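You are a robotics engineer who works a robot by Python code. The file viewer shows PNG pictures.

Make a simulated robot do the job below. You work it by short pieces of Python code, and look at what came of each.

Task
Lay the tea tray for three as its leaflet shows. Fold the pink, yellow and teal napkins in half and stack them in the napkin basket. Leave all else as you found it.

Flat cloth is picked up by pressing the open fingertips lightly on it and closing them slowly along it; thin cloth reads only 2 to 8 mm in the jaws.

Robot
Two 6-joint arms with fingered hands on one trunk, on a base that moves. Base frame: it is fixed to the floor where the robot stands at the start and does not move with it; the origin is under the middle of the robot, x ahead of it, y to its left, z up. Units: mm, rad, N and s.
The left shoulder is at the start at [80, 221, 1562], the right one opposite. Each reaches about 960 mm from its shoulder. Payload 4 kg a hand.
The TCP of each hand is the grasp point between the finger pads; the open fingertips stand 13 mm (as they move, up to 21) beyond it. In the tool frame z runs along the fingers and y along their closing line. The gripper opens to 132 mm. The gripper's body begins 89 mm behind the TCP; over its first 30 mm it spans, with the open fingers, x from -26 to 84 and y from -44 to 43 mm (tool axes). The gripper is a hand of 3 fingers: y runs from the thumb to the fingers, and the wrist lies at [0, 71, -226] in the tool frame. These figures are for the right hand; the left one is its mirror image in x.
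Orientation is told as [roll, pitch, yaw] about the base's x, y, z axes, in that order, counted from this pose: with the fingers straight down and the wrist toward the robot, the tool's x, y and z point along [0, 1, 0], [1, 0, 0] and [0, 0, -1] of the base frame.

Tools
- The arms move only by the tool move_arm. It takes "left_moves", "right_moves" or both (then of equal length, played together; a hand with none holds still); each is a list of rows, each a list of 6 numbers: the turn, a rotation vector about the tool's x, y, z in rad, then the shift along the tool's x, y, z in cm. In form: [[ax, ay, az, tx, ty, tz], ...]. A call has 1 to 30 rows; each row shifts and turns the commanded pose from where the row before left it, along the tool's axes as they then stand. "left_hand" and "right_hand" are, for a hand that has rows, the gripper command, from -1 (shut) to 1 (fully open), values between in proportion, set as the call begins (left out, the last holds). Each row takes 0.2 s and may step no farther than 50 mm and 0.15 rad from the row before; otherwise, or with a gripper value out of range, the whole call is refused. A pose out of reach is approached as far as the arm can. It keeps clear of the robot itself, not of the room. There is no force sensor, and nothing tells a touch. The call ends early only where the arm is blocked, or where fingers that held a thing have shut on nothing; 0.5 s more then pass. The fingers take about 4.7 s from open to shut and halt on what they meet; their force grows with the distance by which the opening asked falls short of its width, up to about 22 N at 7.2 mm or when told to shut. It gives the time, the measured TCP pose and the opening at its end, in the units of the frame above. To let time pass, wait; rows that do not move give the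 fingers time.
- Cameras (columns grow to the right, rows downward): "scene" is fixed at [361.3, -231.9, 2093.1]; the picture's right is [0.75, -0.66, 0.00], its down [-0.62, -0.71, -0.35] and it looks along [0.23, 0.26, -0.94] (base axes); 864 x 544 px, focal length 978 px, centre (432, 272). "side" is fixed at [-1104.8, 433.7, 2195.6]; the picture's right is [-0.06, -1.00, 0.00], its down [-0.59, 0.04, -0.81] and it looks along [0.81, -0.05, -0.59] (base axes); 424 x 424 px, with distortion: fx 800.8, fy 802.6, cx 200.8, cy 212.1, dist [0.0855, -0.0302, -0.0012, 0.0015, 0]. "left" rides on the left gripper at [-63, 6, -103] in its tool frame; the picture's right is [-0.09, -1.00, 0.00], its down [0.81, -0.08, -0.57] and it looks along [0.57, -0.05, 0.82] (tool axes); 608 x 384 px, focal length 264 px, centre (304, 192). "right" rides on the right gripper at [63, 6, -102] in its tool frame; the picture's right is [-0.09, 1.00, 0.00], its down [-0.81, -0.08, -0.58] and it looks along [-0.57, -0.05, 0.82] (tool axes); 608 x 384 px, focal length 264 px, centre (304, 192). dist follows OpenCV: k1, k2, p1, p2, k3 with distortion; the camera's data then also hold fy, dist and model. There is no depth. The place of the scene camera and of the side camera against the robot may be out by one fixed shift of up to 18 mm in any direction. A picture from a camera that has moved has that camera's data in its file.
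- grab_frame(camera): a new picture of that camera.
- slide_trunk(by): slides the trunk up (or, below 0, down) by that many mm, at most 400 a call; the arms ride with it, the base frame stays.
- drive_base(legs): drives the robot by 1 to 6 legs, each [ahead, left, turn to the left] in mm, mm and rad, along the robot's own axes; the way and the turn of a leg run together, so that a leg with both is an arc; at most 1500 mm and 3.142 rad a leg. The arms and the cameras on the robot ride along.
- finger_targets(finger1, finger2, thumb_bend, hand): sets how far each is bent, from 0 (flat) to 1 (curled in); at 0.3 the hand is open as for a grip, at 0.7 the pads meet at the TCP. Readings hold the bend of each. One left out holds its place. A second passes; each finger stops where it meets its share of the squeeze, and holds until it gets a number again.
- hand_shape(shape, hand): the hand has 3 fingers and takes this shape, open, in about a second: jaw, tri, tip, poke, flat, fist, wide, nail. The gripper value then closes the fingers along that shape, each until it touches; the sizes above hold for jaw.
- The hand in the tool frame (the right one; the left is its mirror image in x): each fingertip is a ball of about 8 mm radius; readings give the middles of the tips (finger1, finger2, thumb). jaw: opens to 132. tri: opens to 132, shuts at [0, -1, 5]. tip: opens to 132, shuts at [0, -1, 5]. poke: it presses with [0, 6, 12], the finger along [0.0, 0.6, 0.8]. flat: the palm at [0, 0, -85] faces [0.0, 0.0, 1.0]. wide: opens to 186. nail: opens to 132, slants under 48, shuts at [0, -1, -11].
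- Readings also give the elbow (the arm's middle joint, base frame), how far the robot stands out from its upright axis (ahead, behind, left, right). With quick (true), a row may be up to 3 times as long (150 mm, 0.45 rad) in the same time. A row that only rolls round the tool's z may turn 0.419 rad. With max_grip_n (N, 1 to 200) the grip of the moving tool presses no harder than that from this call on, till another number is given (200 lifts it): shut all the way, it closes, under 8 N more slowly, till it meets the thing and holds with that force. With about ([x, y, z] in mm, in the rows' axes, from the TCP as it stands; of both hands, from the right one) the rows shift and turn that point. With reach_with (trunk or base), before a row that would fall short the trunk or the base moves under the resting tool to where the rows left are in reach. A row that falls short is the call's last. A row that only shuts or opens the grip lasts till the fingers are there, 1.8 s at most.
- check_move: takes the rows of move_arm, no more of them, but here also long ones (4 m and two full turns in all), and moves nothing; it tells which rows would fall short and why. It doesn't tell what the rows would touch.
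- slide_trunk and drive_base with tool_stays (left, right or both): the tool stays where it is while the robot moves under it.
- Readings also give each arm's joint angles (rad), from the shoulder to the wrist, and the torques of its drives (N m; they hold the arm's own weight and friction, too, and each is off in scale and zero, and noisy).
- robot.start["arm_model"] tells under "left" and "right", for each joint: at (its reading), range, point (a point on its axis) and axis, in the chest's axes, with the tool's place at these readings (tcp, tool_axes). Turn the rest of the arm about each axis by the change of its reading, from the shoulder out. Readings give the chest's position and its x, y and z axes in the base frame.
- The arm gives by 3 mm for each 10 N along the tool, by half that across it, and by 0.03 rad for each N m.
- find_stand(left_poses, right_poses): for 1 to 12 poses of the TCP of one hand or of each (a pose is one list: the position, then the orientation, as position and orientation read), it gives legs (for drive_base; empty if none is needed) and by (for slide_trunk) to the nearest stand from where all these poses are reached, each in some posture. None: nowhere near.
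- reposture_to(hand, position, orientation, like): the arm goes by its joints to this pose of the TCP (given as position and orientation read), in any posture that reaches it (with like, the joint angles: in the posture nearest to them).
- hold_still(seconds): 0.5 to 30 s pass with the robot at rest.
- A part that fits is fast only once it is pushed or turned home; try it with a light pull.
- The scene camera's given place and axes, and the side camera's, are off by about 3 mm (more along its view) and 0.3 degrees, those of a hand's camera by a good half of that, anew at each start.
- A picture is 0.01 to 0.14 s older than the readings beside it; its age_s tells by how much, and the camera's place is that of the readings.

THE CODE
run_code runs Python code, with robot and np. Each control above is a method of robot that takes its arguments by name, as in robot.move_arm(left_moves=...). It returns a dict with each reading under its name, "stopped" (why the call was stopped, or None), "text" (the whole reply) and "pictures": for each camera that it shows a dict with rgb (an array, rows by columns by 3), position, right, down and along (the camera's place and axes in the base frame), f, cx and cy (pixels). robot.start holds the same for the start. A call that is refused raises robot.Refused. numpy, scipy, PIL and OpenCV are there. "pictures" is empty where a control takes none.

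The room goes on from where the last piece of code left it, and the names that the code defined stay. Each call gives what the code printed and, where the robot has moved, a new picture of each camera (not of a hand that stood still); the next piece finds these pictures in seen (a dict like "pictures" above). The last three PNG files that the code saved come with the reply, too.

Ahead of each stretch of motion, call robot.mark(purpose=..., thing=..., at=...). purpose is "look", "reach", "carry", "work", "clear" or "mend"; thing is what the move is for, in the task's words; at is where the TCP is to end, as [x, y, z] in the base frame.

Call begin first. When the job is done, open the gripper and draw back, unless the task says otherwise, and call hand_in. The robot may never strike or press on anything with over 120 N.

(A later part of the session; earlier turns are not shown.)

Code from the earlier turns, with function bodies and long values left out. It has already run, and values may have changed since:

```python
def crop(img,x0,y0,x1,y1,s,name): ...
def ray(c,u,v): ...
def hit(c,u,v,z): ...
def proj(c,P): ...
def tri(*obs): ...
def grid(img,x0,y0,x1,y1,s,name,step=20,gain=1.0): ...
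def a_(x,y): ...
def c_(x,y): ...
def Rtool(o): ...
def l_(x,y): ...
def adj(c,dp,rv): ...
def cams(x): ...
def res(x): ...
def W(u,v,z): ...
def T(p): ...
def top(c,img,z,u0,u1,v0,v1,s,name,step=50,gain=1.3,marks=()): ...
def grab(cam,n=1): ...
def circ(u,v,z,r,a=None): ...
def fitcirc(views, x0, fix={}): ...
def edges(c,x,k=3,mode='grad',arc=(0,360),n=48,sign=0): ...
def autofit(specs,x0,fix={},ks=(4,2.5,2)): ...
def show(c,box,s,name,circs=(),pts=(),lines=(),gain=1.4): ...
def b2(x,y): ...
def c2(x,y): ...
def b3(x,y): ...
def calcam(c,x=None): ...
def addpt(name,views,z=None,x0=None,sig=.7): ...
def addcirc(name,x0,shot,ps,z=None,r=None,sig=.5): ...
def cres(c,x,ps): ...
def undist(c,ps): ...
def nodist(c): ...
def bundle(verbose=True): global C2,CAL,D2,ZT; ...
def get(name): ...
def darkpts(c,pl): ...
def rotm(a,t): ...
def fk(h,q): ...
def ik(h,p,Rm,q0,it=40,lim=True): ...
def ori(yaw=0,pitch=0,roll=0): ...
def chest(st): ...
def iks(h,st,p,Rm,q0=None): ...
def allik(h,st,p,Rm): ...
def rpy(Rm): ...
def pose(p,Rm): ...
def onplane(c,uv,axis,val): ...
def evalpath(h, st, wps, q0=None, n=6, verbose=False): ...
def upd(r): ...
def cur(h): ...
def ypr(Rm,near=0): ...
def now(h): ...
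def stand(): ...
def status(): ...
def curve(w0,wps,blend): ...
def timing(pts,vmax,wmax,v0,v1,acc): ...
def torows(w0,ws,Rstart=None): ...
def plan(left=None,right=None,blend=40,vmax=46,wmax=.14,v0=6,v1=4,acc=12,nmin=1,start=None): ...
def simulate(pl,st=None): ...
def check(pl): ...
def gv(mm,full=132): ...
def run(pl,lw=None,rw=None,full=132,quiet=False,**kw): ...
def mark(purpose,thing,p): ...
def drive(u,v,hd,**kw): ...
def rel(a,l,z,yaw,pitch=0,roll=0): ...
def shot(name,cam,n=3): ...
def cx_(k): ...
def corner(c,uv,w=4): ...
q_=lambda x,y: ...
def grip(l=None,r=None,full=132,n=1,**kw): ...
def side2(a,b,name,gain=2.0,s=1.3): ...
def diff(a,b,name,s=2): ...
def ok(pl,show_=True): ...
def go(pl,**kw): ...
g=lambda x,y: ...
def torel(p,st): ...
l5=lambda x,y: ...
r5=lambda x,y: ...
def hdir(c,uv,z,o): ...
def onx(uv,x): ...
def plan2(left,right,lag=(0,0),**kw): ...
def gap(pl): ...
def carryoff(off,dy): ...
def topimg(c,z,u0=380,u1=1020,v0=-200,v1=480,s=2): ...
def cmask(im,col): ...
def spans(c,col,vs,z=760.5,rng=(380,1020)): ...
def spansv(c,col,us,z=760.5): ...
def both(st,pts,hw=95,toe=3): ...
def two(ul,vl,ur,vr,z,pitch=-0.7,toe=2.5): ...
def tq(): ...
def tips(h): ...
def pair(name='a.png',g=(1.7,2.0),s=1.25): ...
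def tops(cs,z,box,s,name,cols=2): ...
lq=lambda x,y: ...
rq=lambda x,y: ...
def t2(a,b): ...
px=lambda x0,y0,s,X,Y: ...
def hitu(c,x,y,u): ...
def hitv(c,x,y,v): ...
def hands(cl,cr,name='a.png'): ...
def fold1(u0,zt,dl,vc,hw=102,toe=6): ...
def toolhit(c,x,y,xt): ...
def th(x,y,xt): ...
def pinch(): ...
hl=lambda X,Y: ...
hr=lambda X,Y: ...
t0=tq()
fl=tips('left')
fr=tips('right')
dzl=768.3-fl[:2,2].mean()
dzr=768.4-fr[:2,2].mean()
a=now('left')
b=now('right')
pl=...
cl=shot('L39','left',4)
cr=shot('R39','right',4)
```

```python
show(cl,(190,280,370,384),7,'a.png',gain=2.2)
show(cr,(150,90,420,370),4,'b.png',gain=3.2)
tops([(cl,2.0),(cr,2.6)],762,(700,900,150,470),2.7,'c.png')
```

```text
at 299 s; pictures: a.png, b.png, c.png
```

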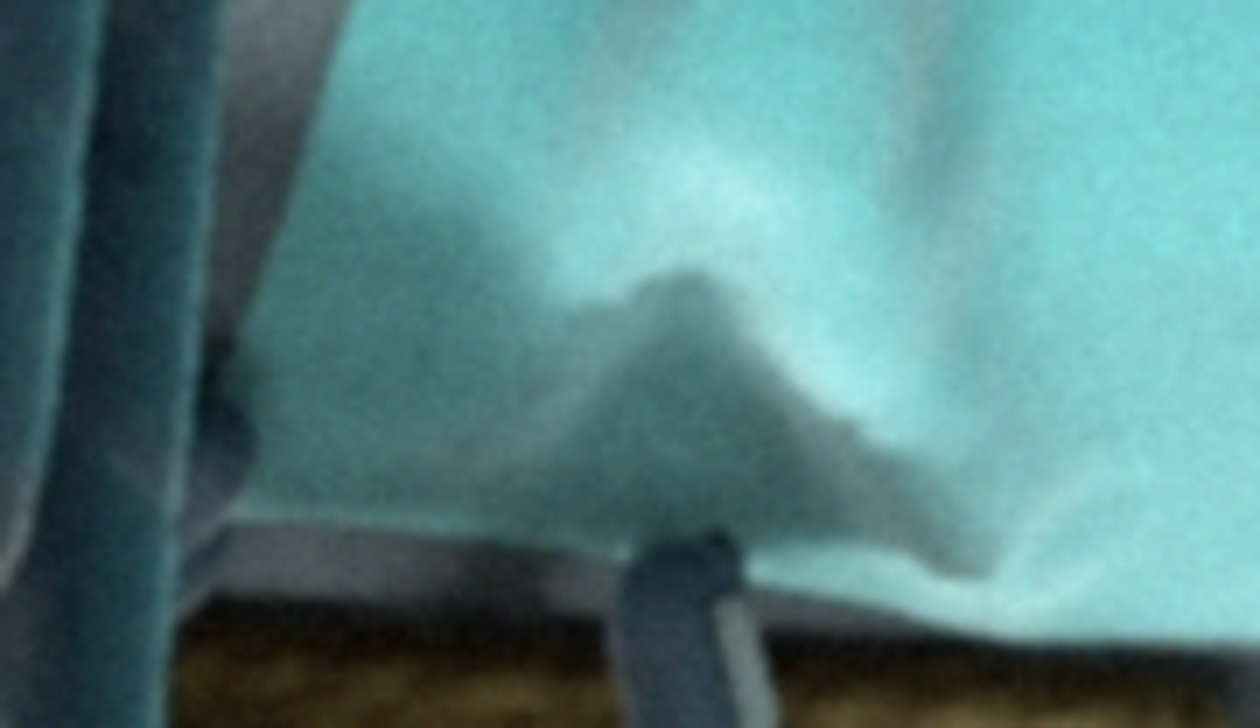

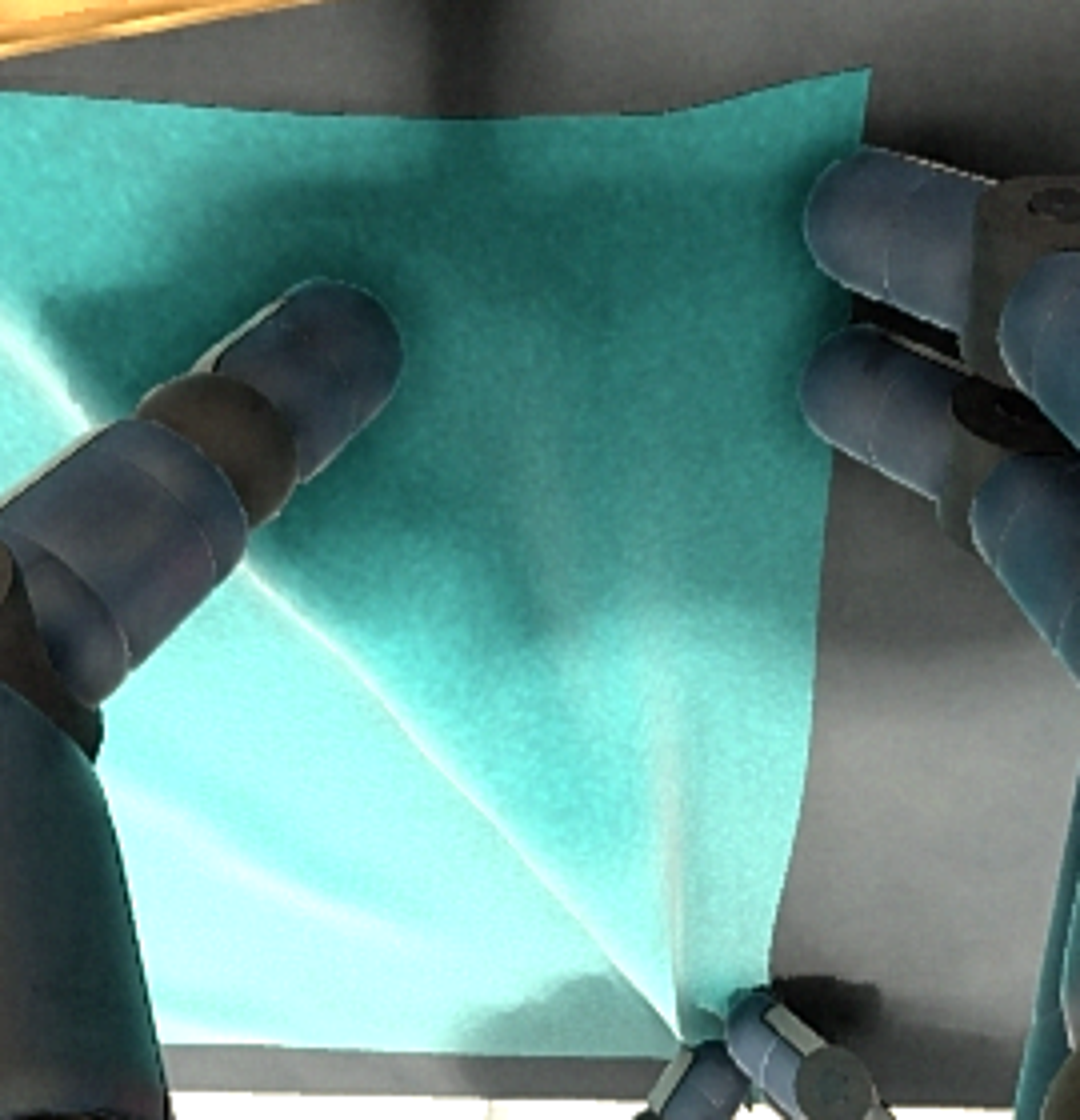

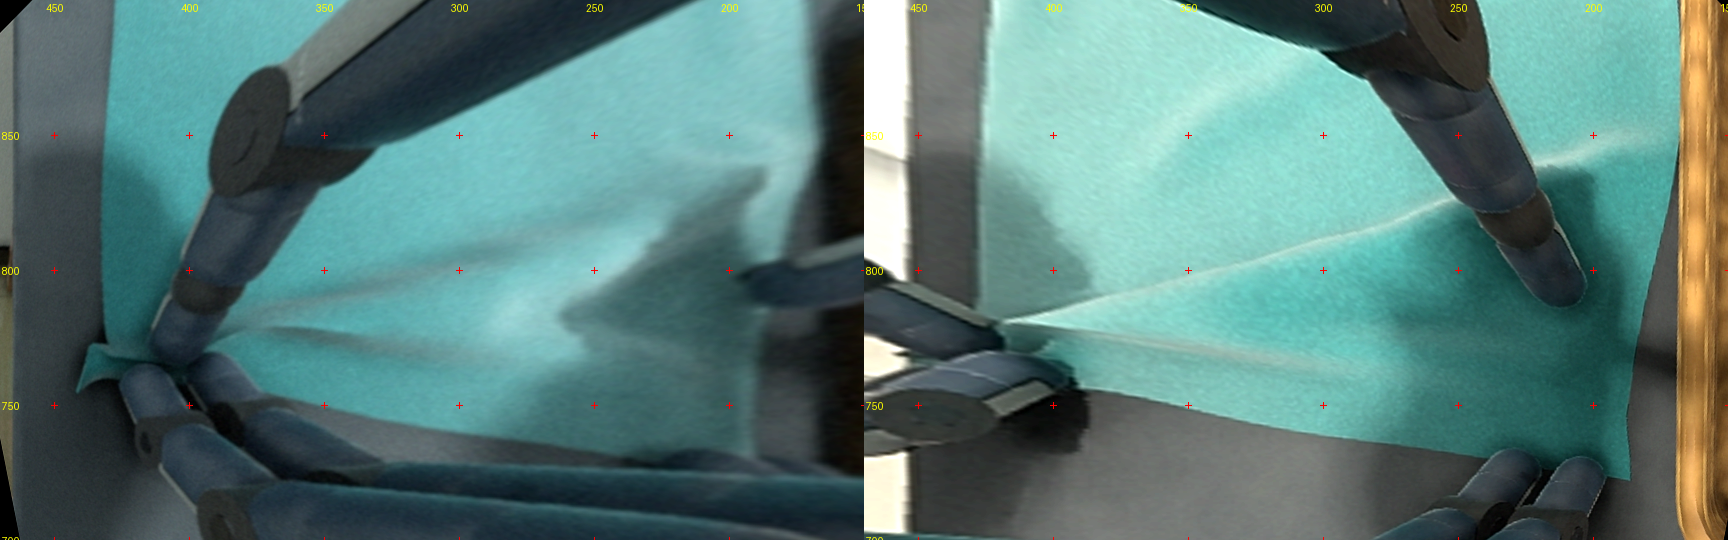

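```python
mark('mend','teal napkin',(757,209,774))
a=now('left');b=now('right')
pl=plan(left=[(a[0],a[1],800,-174,.5)],right=[(b[0],b[1],b[2]-2.5,b[3],.9,0)],vmax=6,acc=2,v0=3,v1=3,nmin=6)
r=run(pl,lw=0,max_grip_n=7)
print(tq(),tips('left'),tips('right'))
cl=shot('L40','left',4); cr=shot('R40','right',4)
show(cl,(150,60,460,384),2.8,'a.png',gain=2.0)
show(cr,(150,90,420,384),3.2,'b.png',gain=3.0)
```

```text
t 300.5 stopped: None stand [ 101.8  307.5 1348.    -0.3]
  left [ 768.9  409.4  798.4 -174.2    0.7    0.2] w 0.0 q [-0.24  0.4   1.3  -0.26 -1.03 -2.74]
  right [757.5 209.3 774.6 174.1   1.    0.1] w 47.5 q [-0.26  0.37  1.27 -0.28 -0.98 -2.7 ]
{'left': [0.3, 17.2, 9.4, -0.1, 0.5, 0.0], 'right': [0.2, 17.4, 9.2, 0.0, 0.7, -0.3]} [[759.  420.8 793.8]
 [762.2 395.8 792.8]
 [773.  409.7 793.9]] [[724.5 200.3 768.6]
 [726.7 225.4 769. ]
 [789.9 206.1 770.5]]
at 300 s; pictures: scene, right, left, side, a.png, b.png
```

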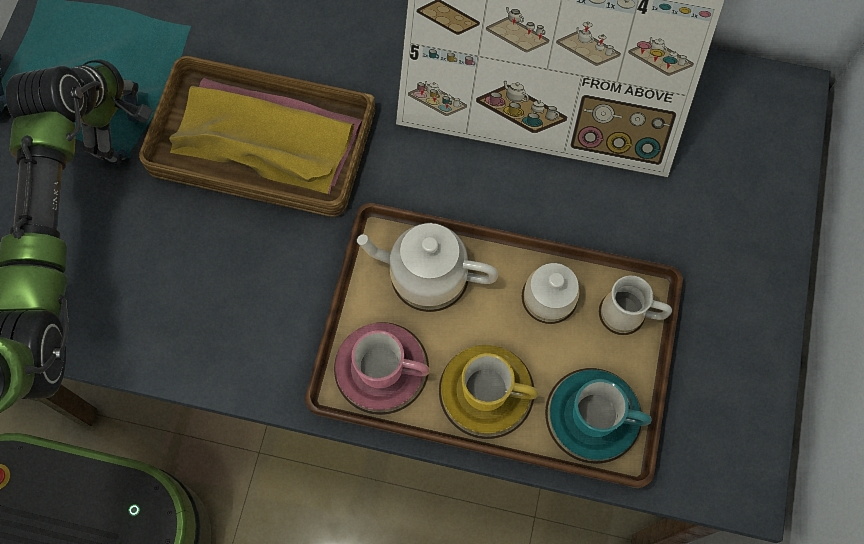

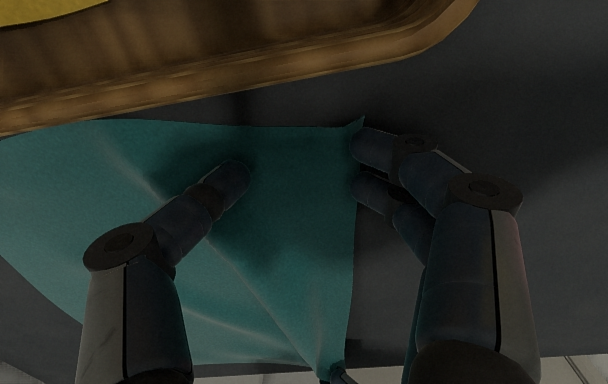

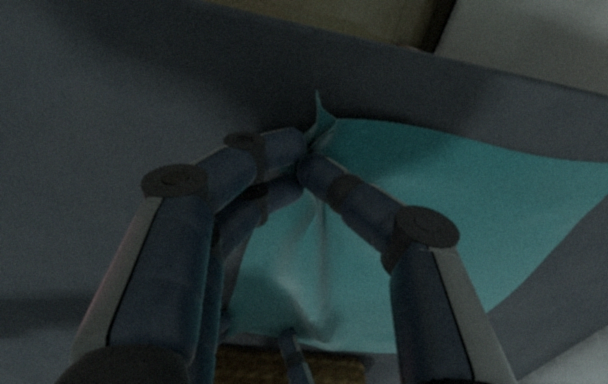

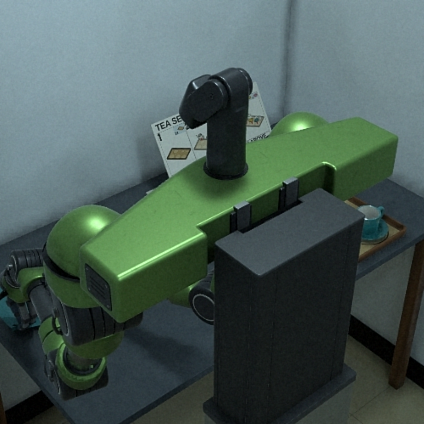

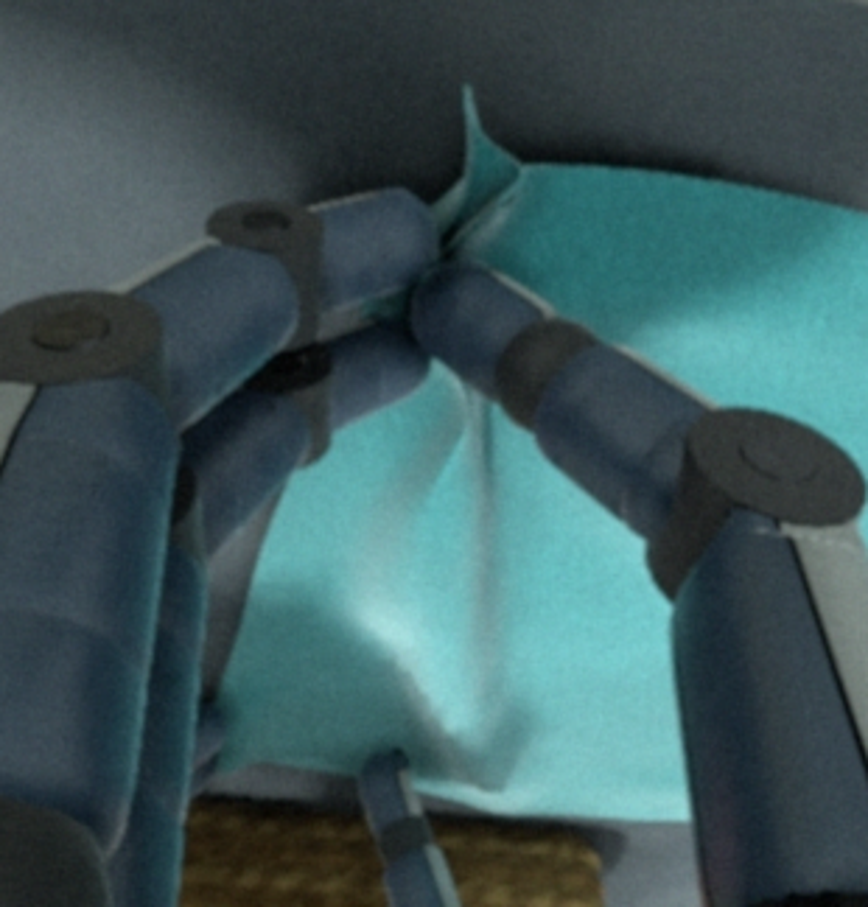

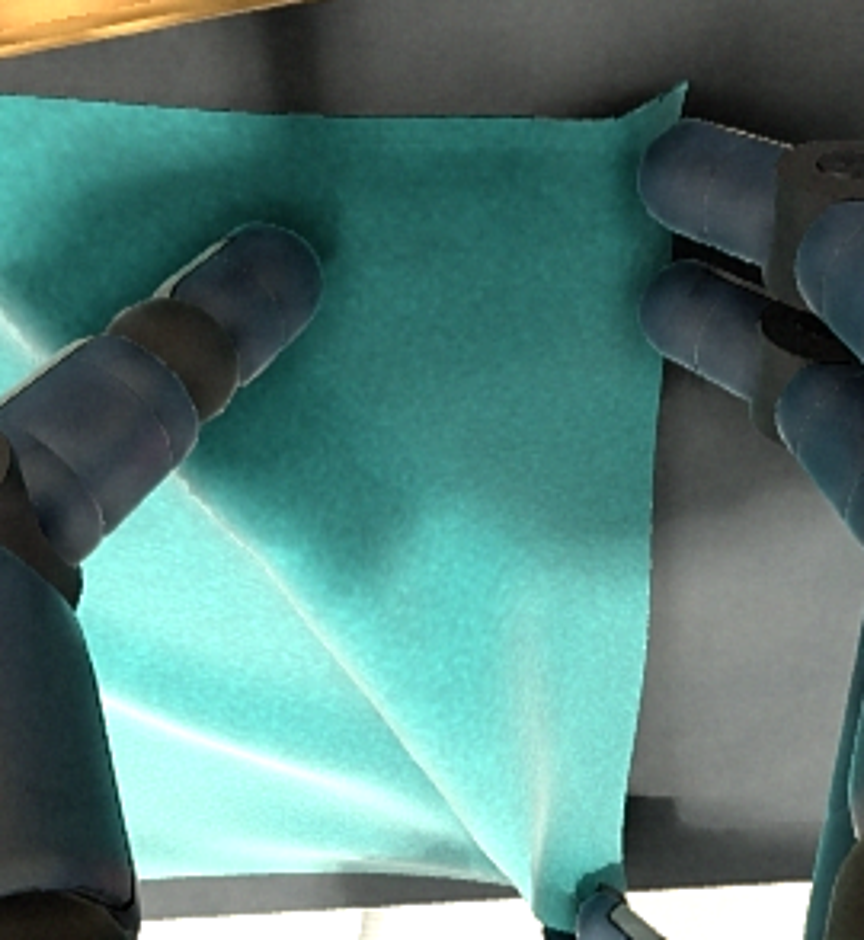

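```python
mark('mend','teal napkin',(767,211,774))
b=now('right')
pl=plan(right=[(b[0]+10,b[1]+2,b[2]-.3,*b[3:])],vmax=1.6,acc=2,v0=1.5,v1=1.5,nmin=13)
r=run(pl,rw=0,max_grip_n=6)
print(tq(),tips('left'),tips('right'))
cl=shot('L41','left',4); cr=shot('R41','right',4)
show(cl,(150,60,460,384),2.8,'a.png',gain=2.0)
show(cr,(150,90,420,384),3.2,'b.png',gain=3.0)
```

```text
t 306.1 stopped: None stand [ 101.8  307.5 1348.1   -0.3]
  left [ 768.3  409.8  798.9 -174.2    0.7    0.2] w 0.0 q [-0.24  0.4   1.3  -0.26 -1.03 -2.74]
  right [766.2 210.8 776.1 174.1   1.    0. ] w 0.0 q [-0.26  0.4   1.24 -0.28 -0.97 -2.7 ]
{'left': [0.3, 16.4, 9.8, -0.3, 0.4, -0.0], 'right': [-0.1, 16.4, 7.4, 0.2, 1.0, -0.2]} [[758.4 421.2 794.3]
 [761.6 396.2 793.3]
 [772.4 410.1 794.4]] [[757.4 199.5 769.7]
 [759.8 223.9 769.7]
 [771.1 209.6 770.7]]
at 306 s; pictures: scene, right, side, a.png, b.png
```

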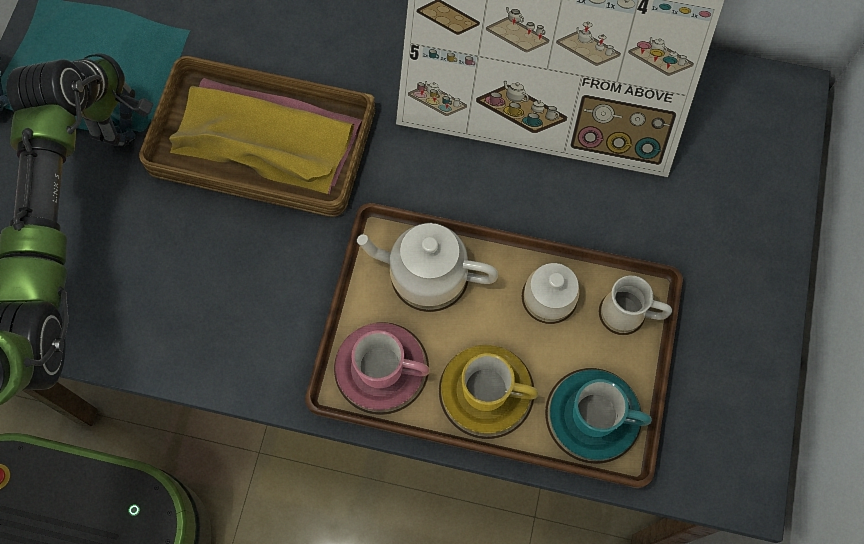

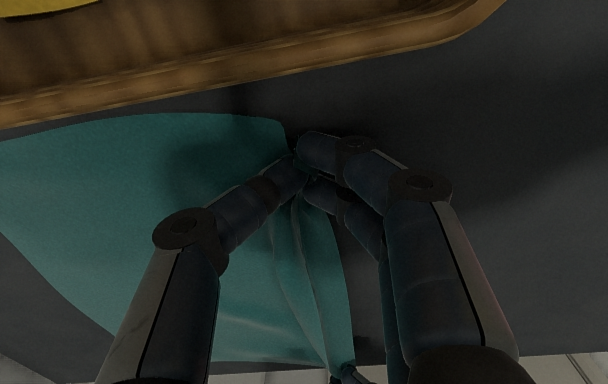

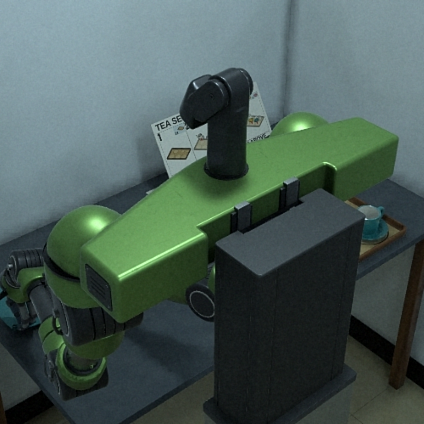

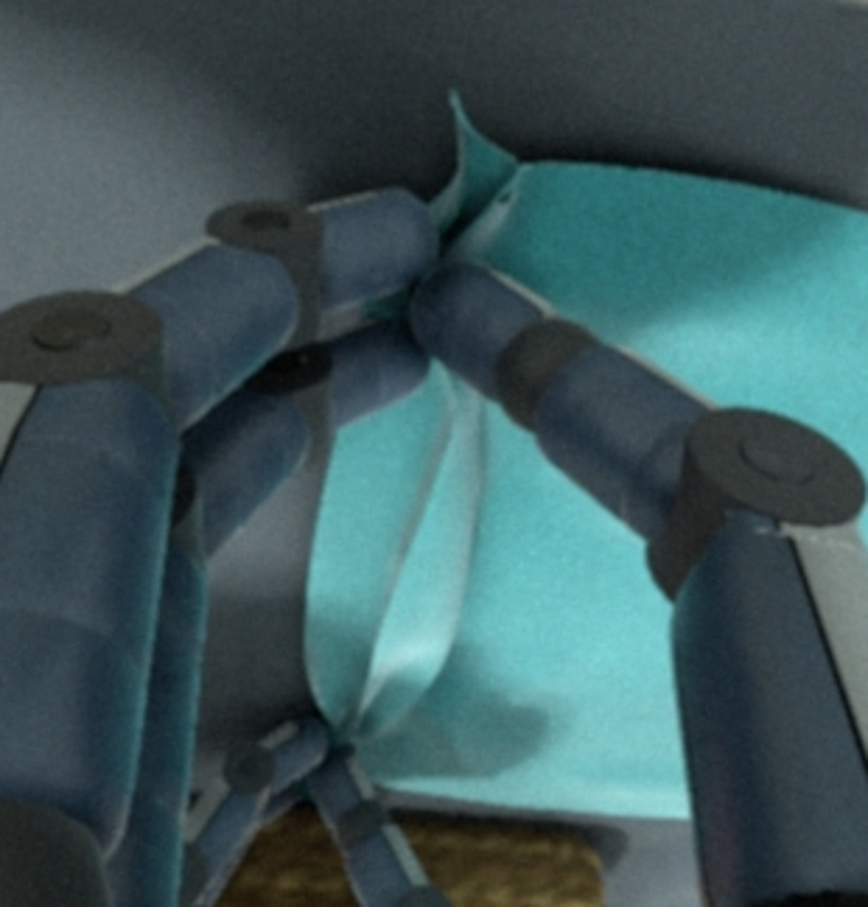

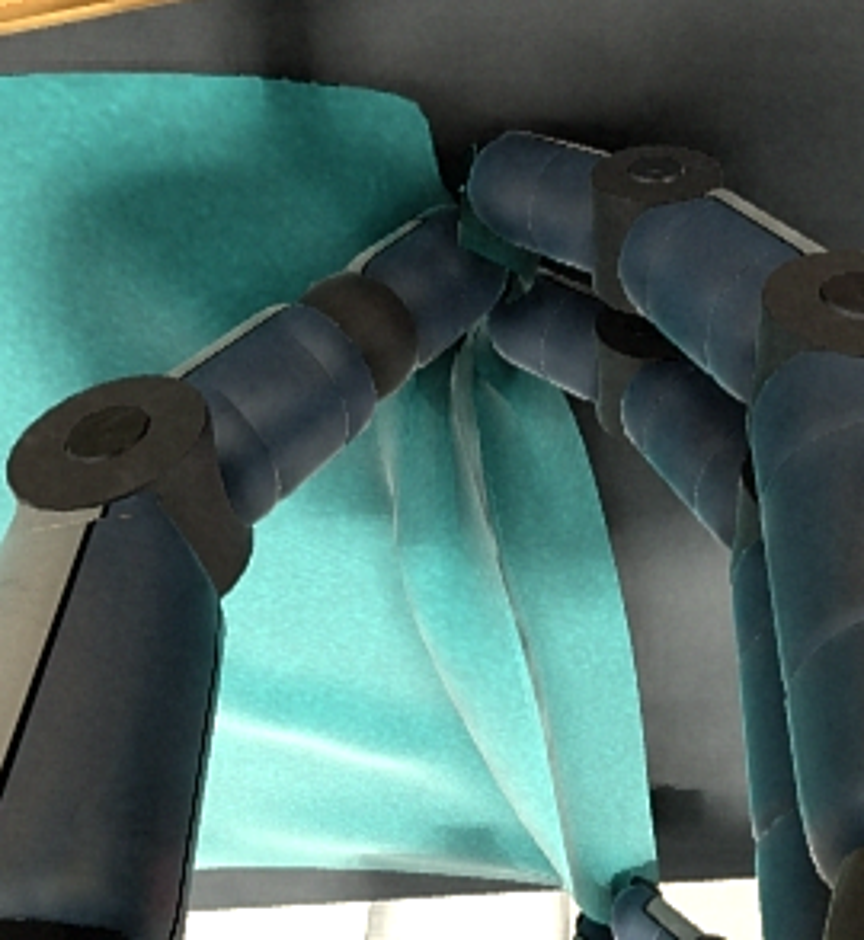

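```python
mark('carry','teal napkin',(775,207,860))
pl=plan(left=[(768,410,812,-174,0),(775,411,860,-174,-.7)],right=[(766,211,800,174,0),(773,208,860,174,-.7)],blend=15,vmax=18,acc=3,v0=3,v1=6)
r=run(pl,lw=0,rw=0,max_grip_n=7)
print(tips('left'),tips('right'))
cl=shot('L42','left',4); cr=shot('R42','right',4)
show(cl,(150,40,460,384),2.8,'a.png',gain=2.0)
show(cr,(150,60,420,384),3,'b.png',gain=3.0)
```

```text
t 308.5 stopped: None stand [ 101.8  307.5 1348.    -0.3]
  left [ 775.7  410.6  859.9 -173.7   -0.8   -0.3] w 0.0 q [-0.23  0.45  1.41 -0.23 -1.21 -2.79]
  right [773.  208.  858.3 174.1  -0.4  -0.1] w 0.0 q [-0.25  0.45  1.41 -0.24 -1.2  -2.78]
[[765.6 421.9 855.5]
 [769.  396.9 854.6]
 [780.7 411.1 855.5]] [[764.9 196.3 852.1]
 [766.4 221.1 852. ]
 [777.7 206.8 852.8]]
at 309 s; pictures: scene, right, left, side, a.png, b.png
```

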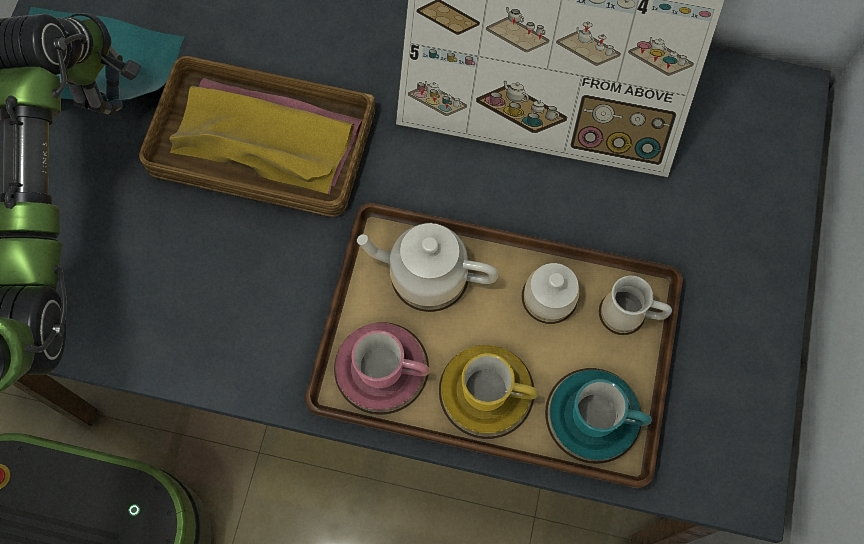

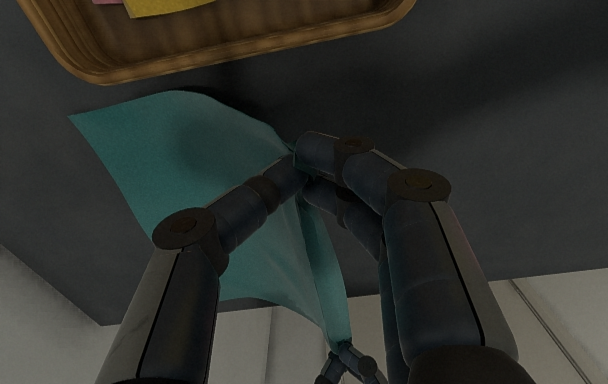

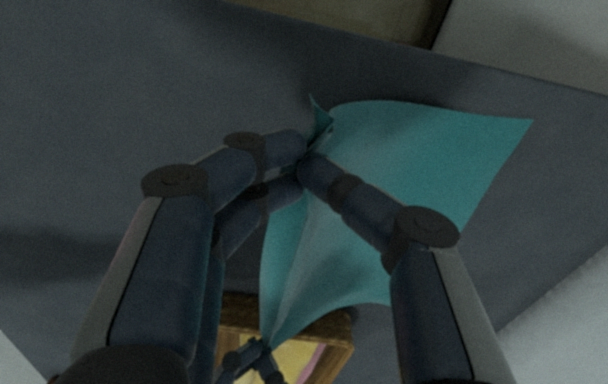

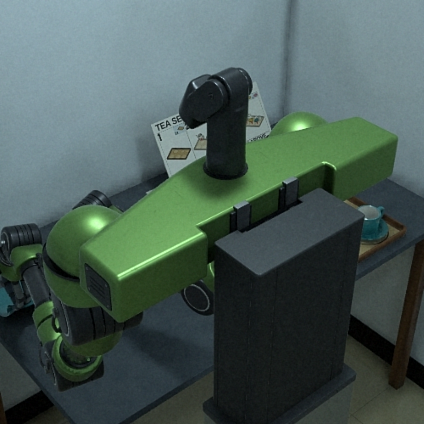

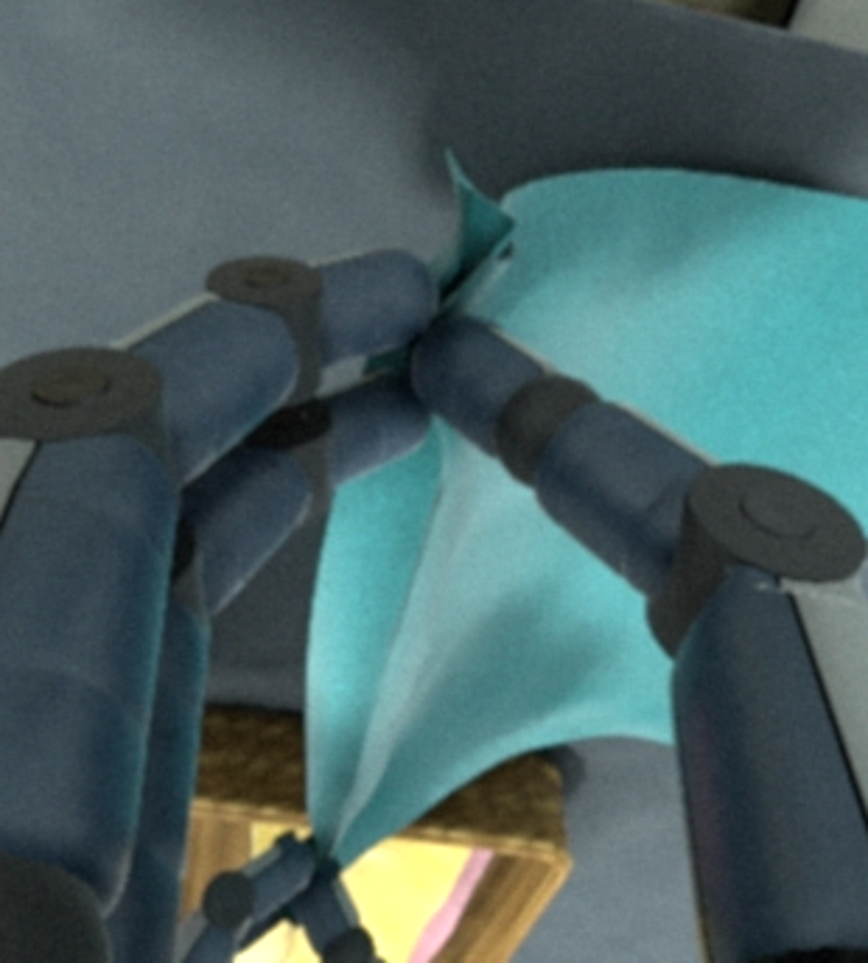

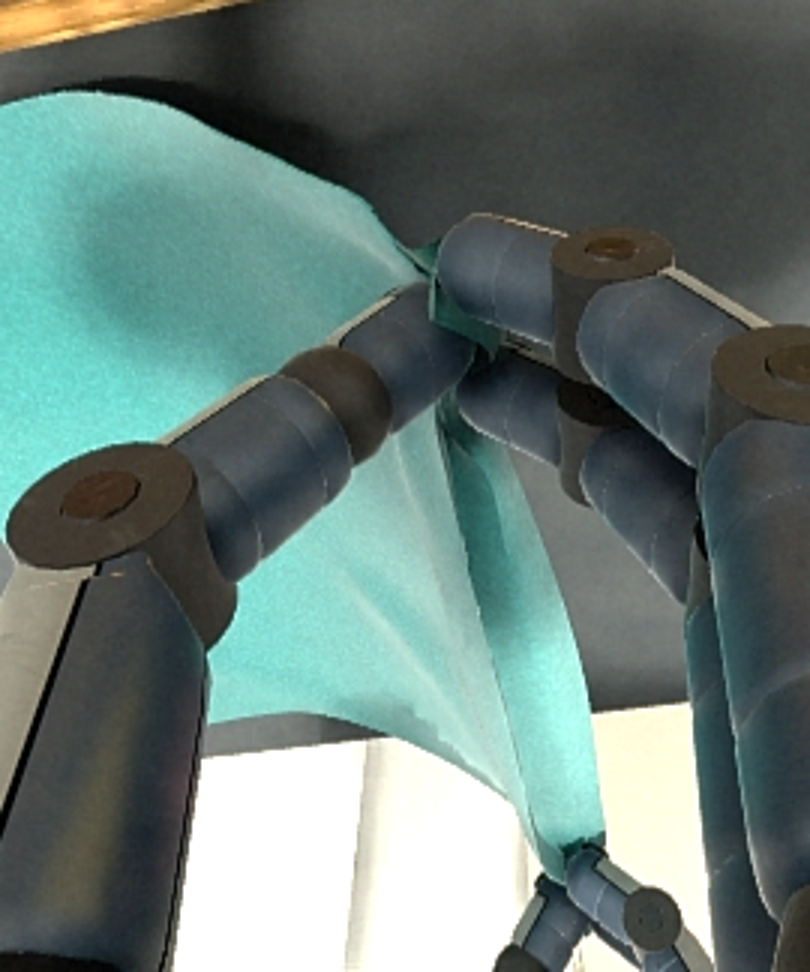

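```python
S_=(97,-5,1348,0)
eL=rel(*torel((742,-5+104,1090,-174),S_))[:4]+(-.7,);eR=rel(*torel((742,-5-104,1090,174),S_))[:4]+(-.7,)
pl=plan(left=[(772,412,990,-174,-.7),eL],right=[(770,206,990,174,-.7),eR],blend=50,vmax=30,acc=5,v0=6,v1=3)
simulate(pl)
mark('carry','teal napkin',(742,-109,1090))
go(pl)
cl=shot('L43','left',2); cr=shot('R43','right',2); cs=shot('C43','scene',2); cd=shot('D43','side',2)
hands(cl,cr)
show(cs,(0,0,260,260),3.5,'b.png',gain=1.6)
```

```text
left 13 rows; margins [0.21, 0.2, 0.19, 0.18, 0.16, 0.15, 0.13, 0.12, 0.11, 0.1, 0.09, 0.09, 0.09] max dq 0.07 q end [-0.24  0.67  1.77 -0.22 -1.78 -2.92]
right 13 rows; margins [0.21, 0.21, 0.19, 0.18, 0.17, 0.15, 0.14, 0.12, 0.11, 0.1, 0.09, 0.09, 0.09] max dq 0.07 q end [-0.25  0.67  1.77 -0.22 -1.78 -2.91]
t 311.7 stopped: None stand [ 101.8  307.5 1348.    -0.3]
  left [ 747.3  407.7 1090.4 -174.2   -0.8    0.1] w 0.0 q [-0.25  0.67  1.78 -0.23 -1.79 -2.92]
  right [ 746.5  199.8 1090.7  173.7   -0.8    0.4] w 0.0 q [-0.24  0.67  1.79 -0.22 -1.8  -2.91]
at 313 s; pictures: scene, right, left, side, a.png, b.png
```

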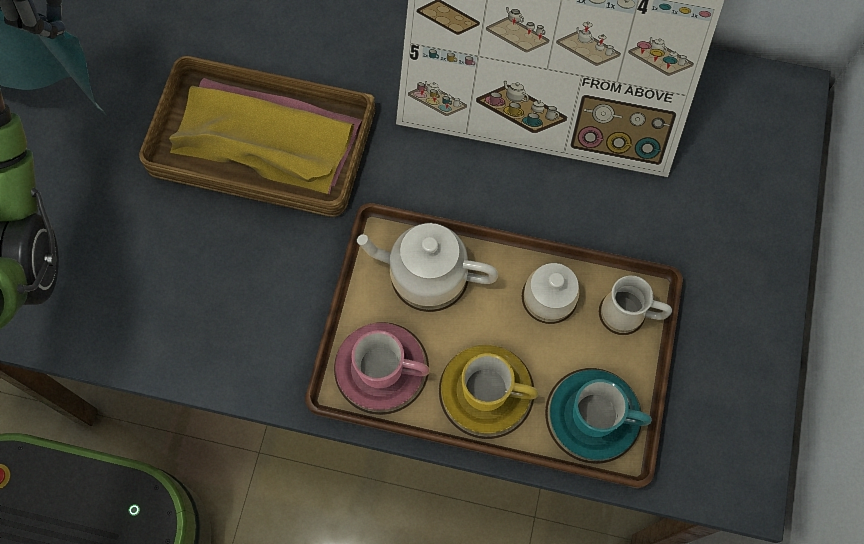

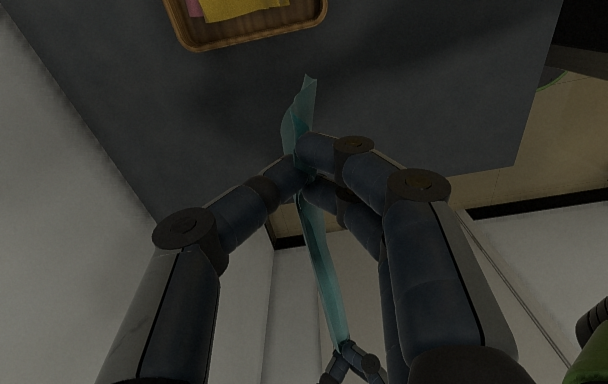

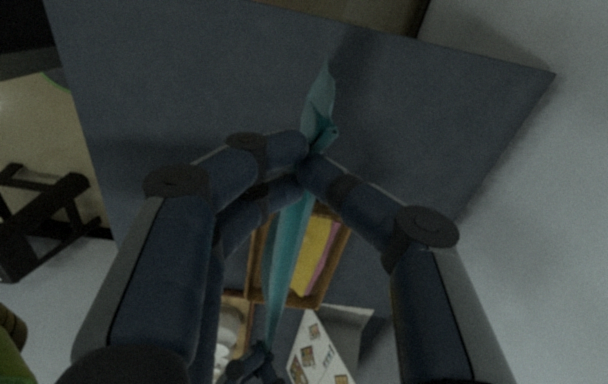

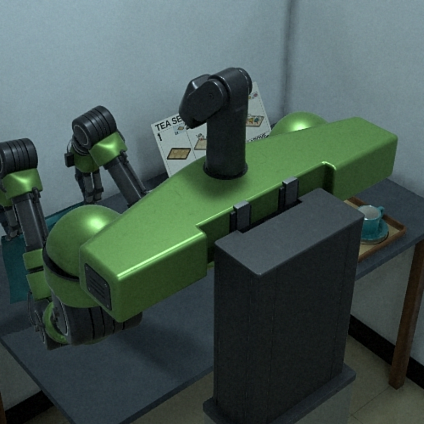

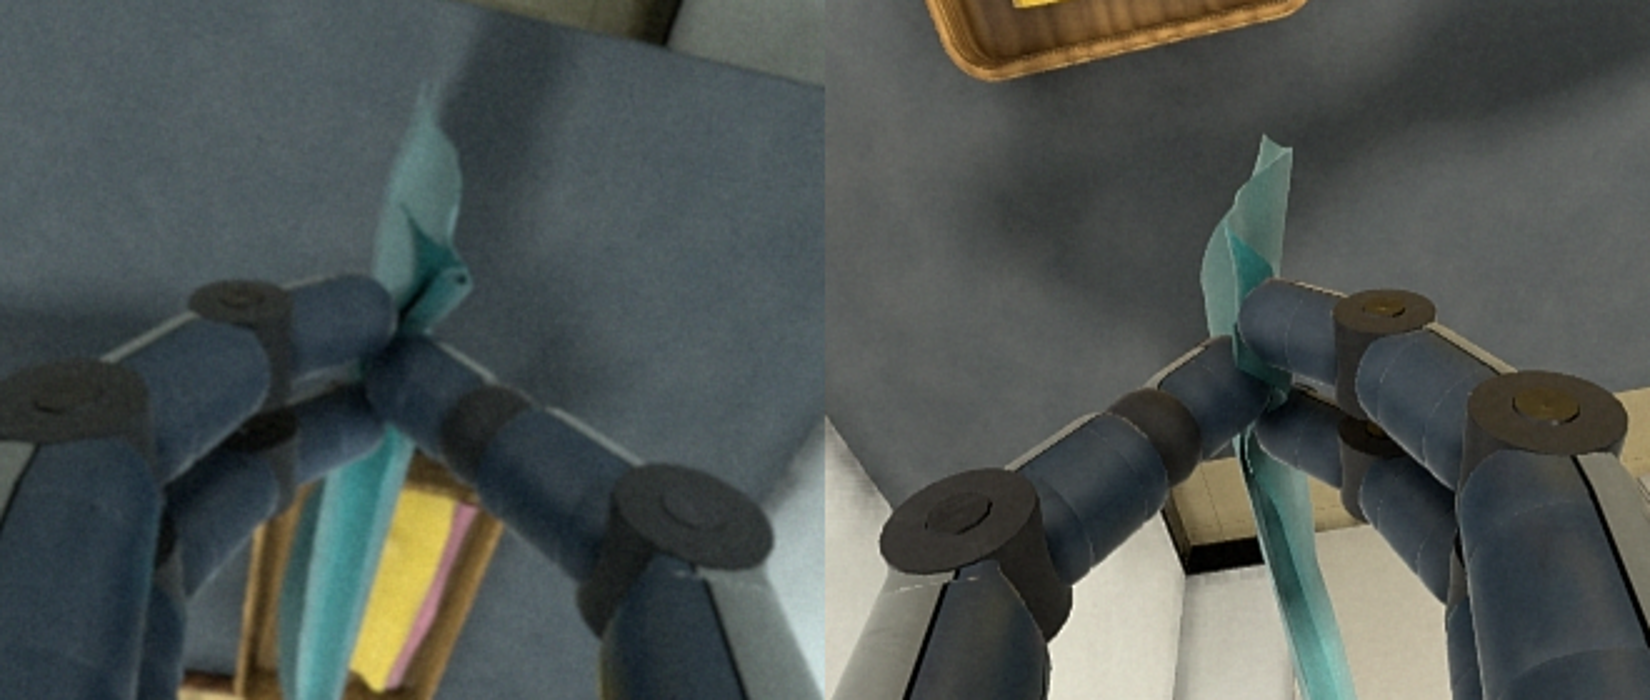

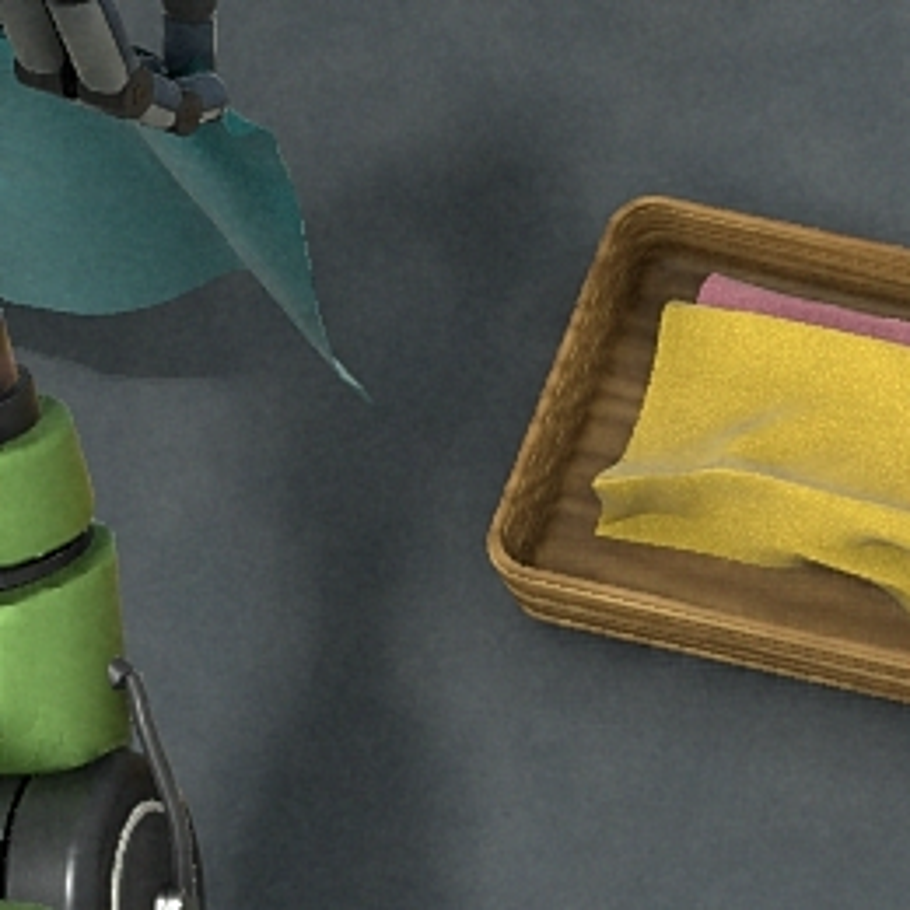

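```python
p,e=tri((cs,370/3.5-.5,402/3.5-.5),(cr,*hr(1264,133)));print('R low',T(p).round(),e)
if T(p)[2]>822:
    mark('carry','teal napkin',(742,-109,1090))
    drive(97,-5,0)
    import time; time.sleep(1.5)
    cl=shot('L44','left',2); cr=shot('R44','right',2); cs=shot('C44','scene',2); cd=shot('D44','side',2)
    hands(cl,cr)
    show(cs,(60,0,420,260),3,'b.png',gain=1.6)
    show(cd,(80,140,230,310),6,'c.png',gain=1.8)
```

```text
R low [739. 200. 865.] [0.5, 0.5]
[-3.9522230142099204, -312.5126966016589, 0.005318530717958625]
t 315.9 stopped: None stand [  97.1  -14.8 1348.     0.3]
  left [ 743.2   90.6 1090.1 -173.9   -0.8    0.2] w 0.0 q [-0.25  0.67  1.78 -0.23 -1.79 -2.92]
  right [ 743.6 -117.  1089.9  174.    -0.9    0.4] w 0.0 q [-0.24  0.67  1.79 -0.22 -1.79 -2.91]
at 317 s; pictures: scene, right, left, side, a.png, b.png, c.png
```

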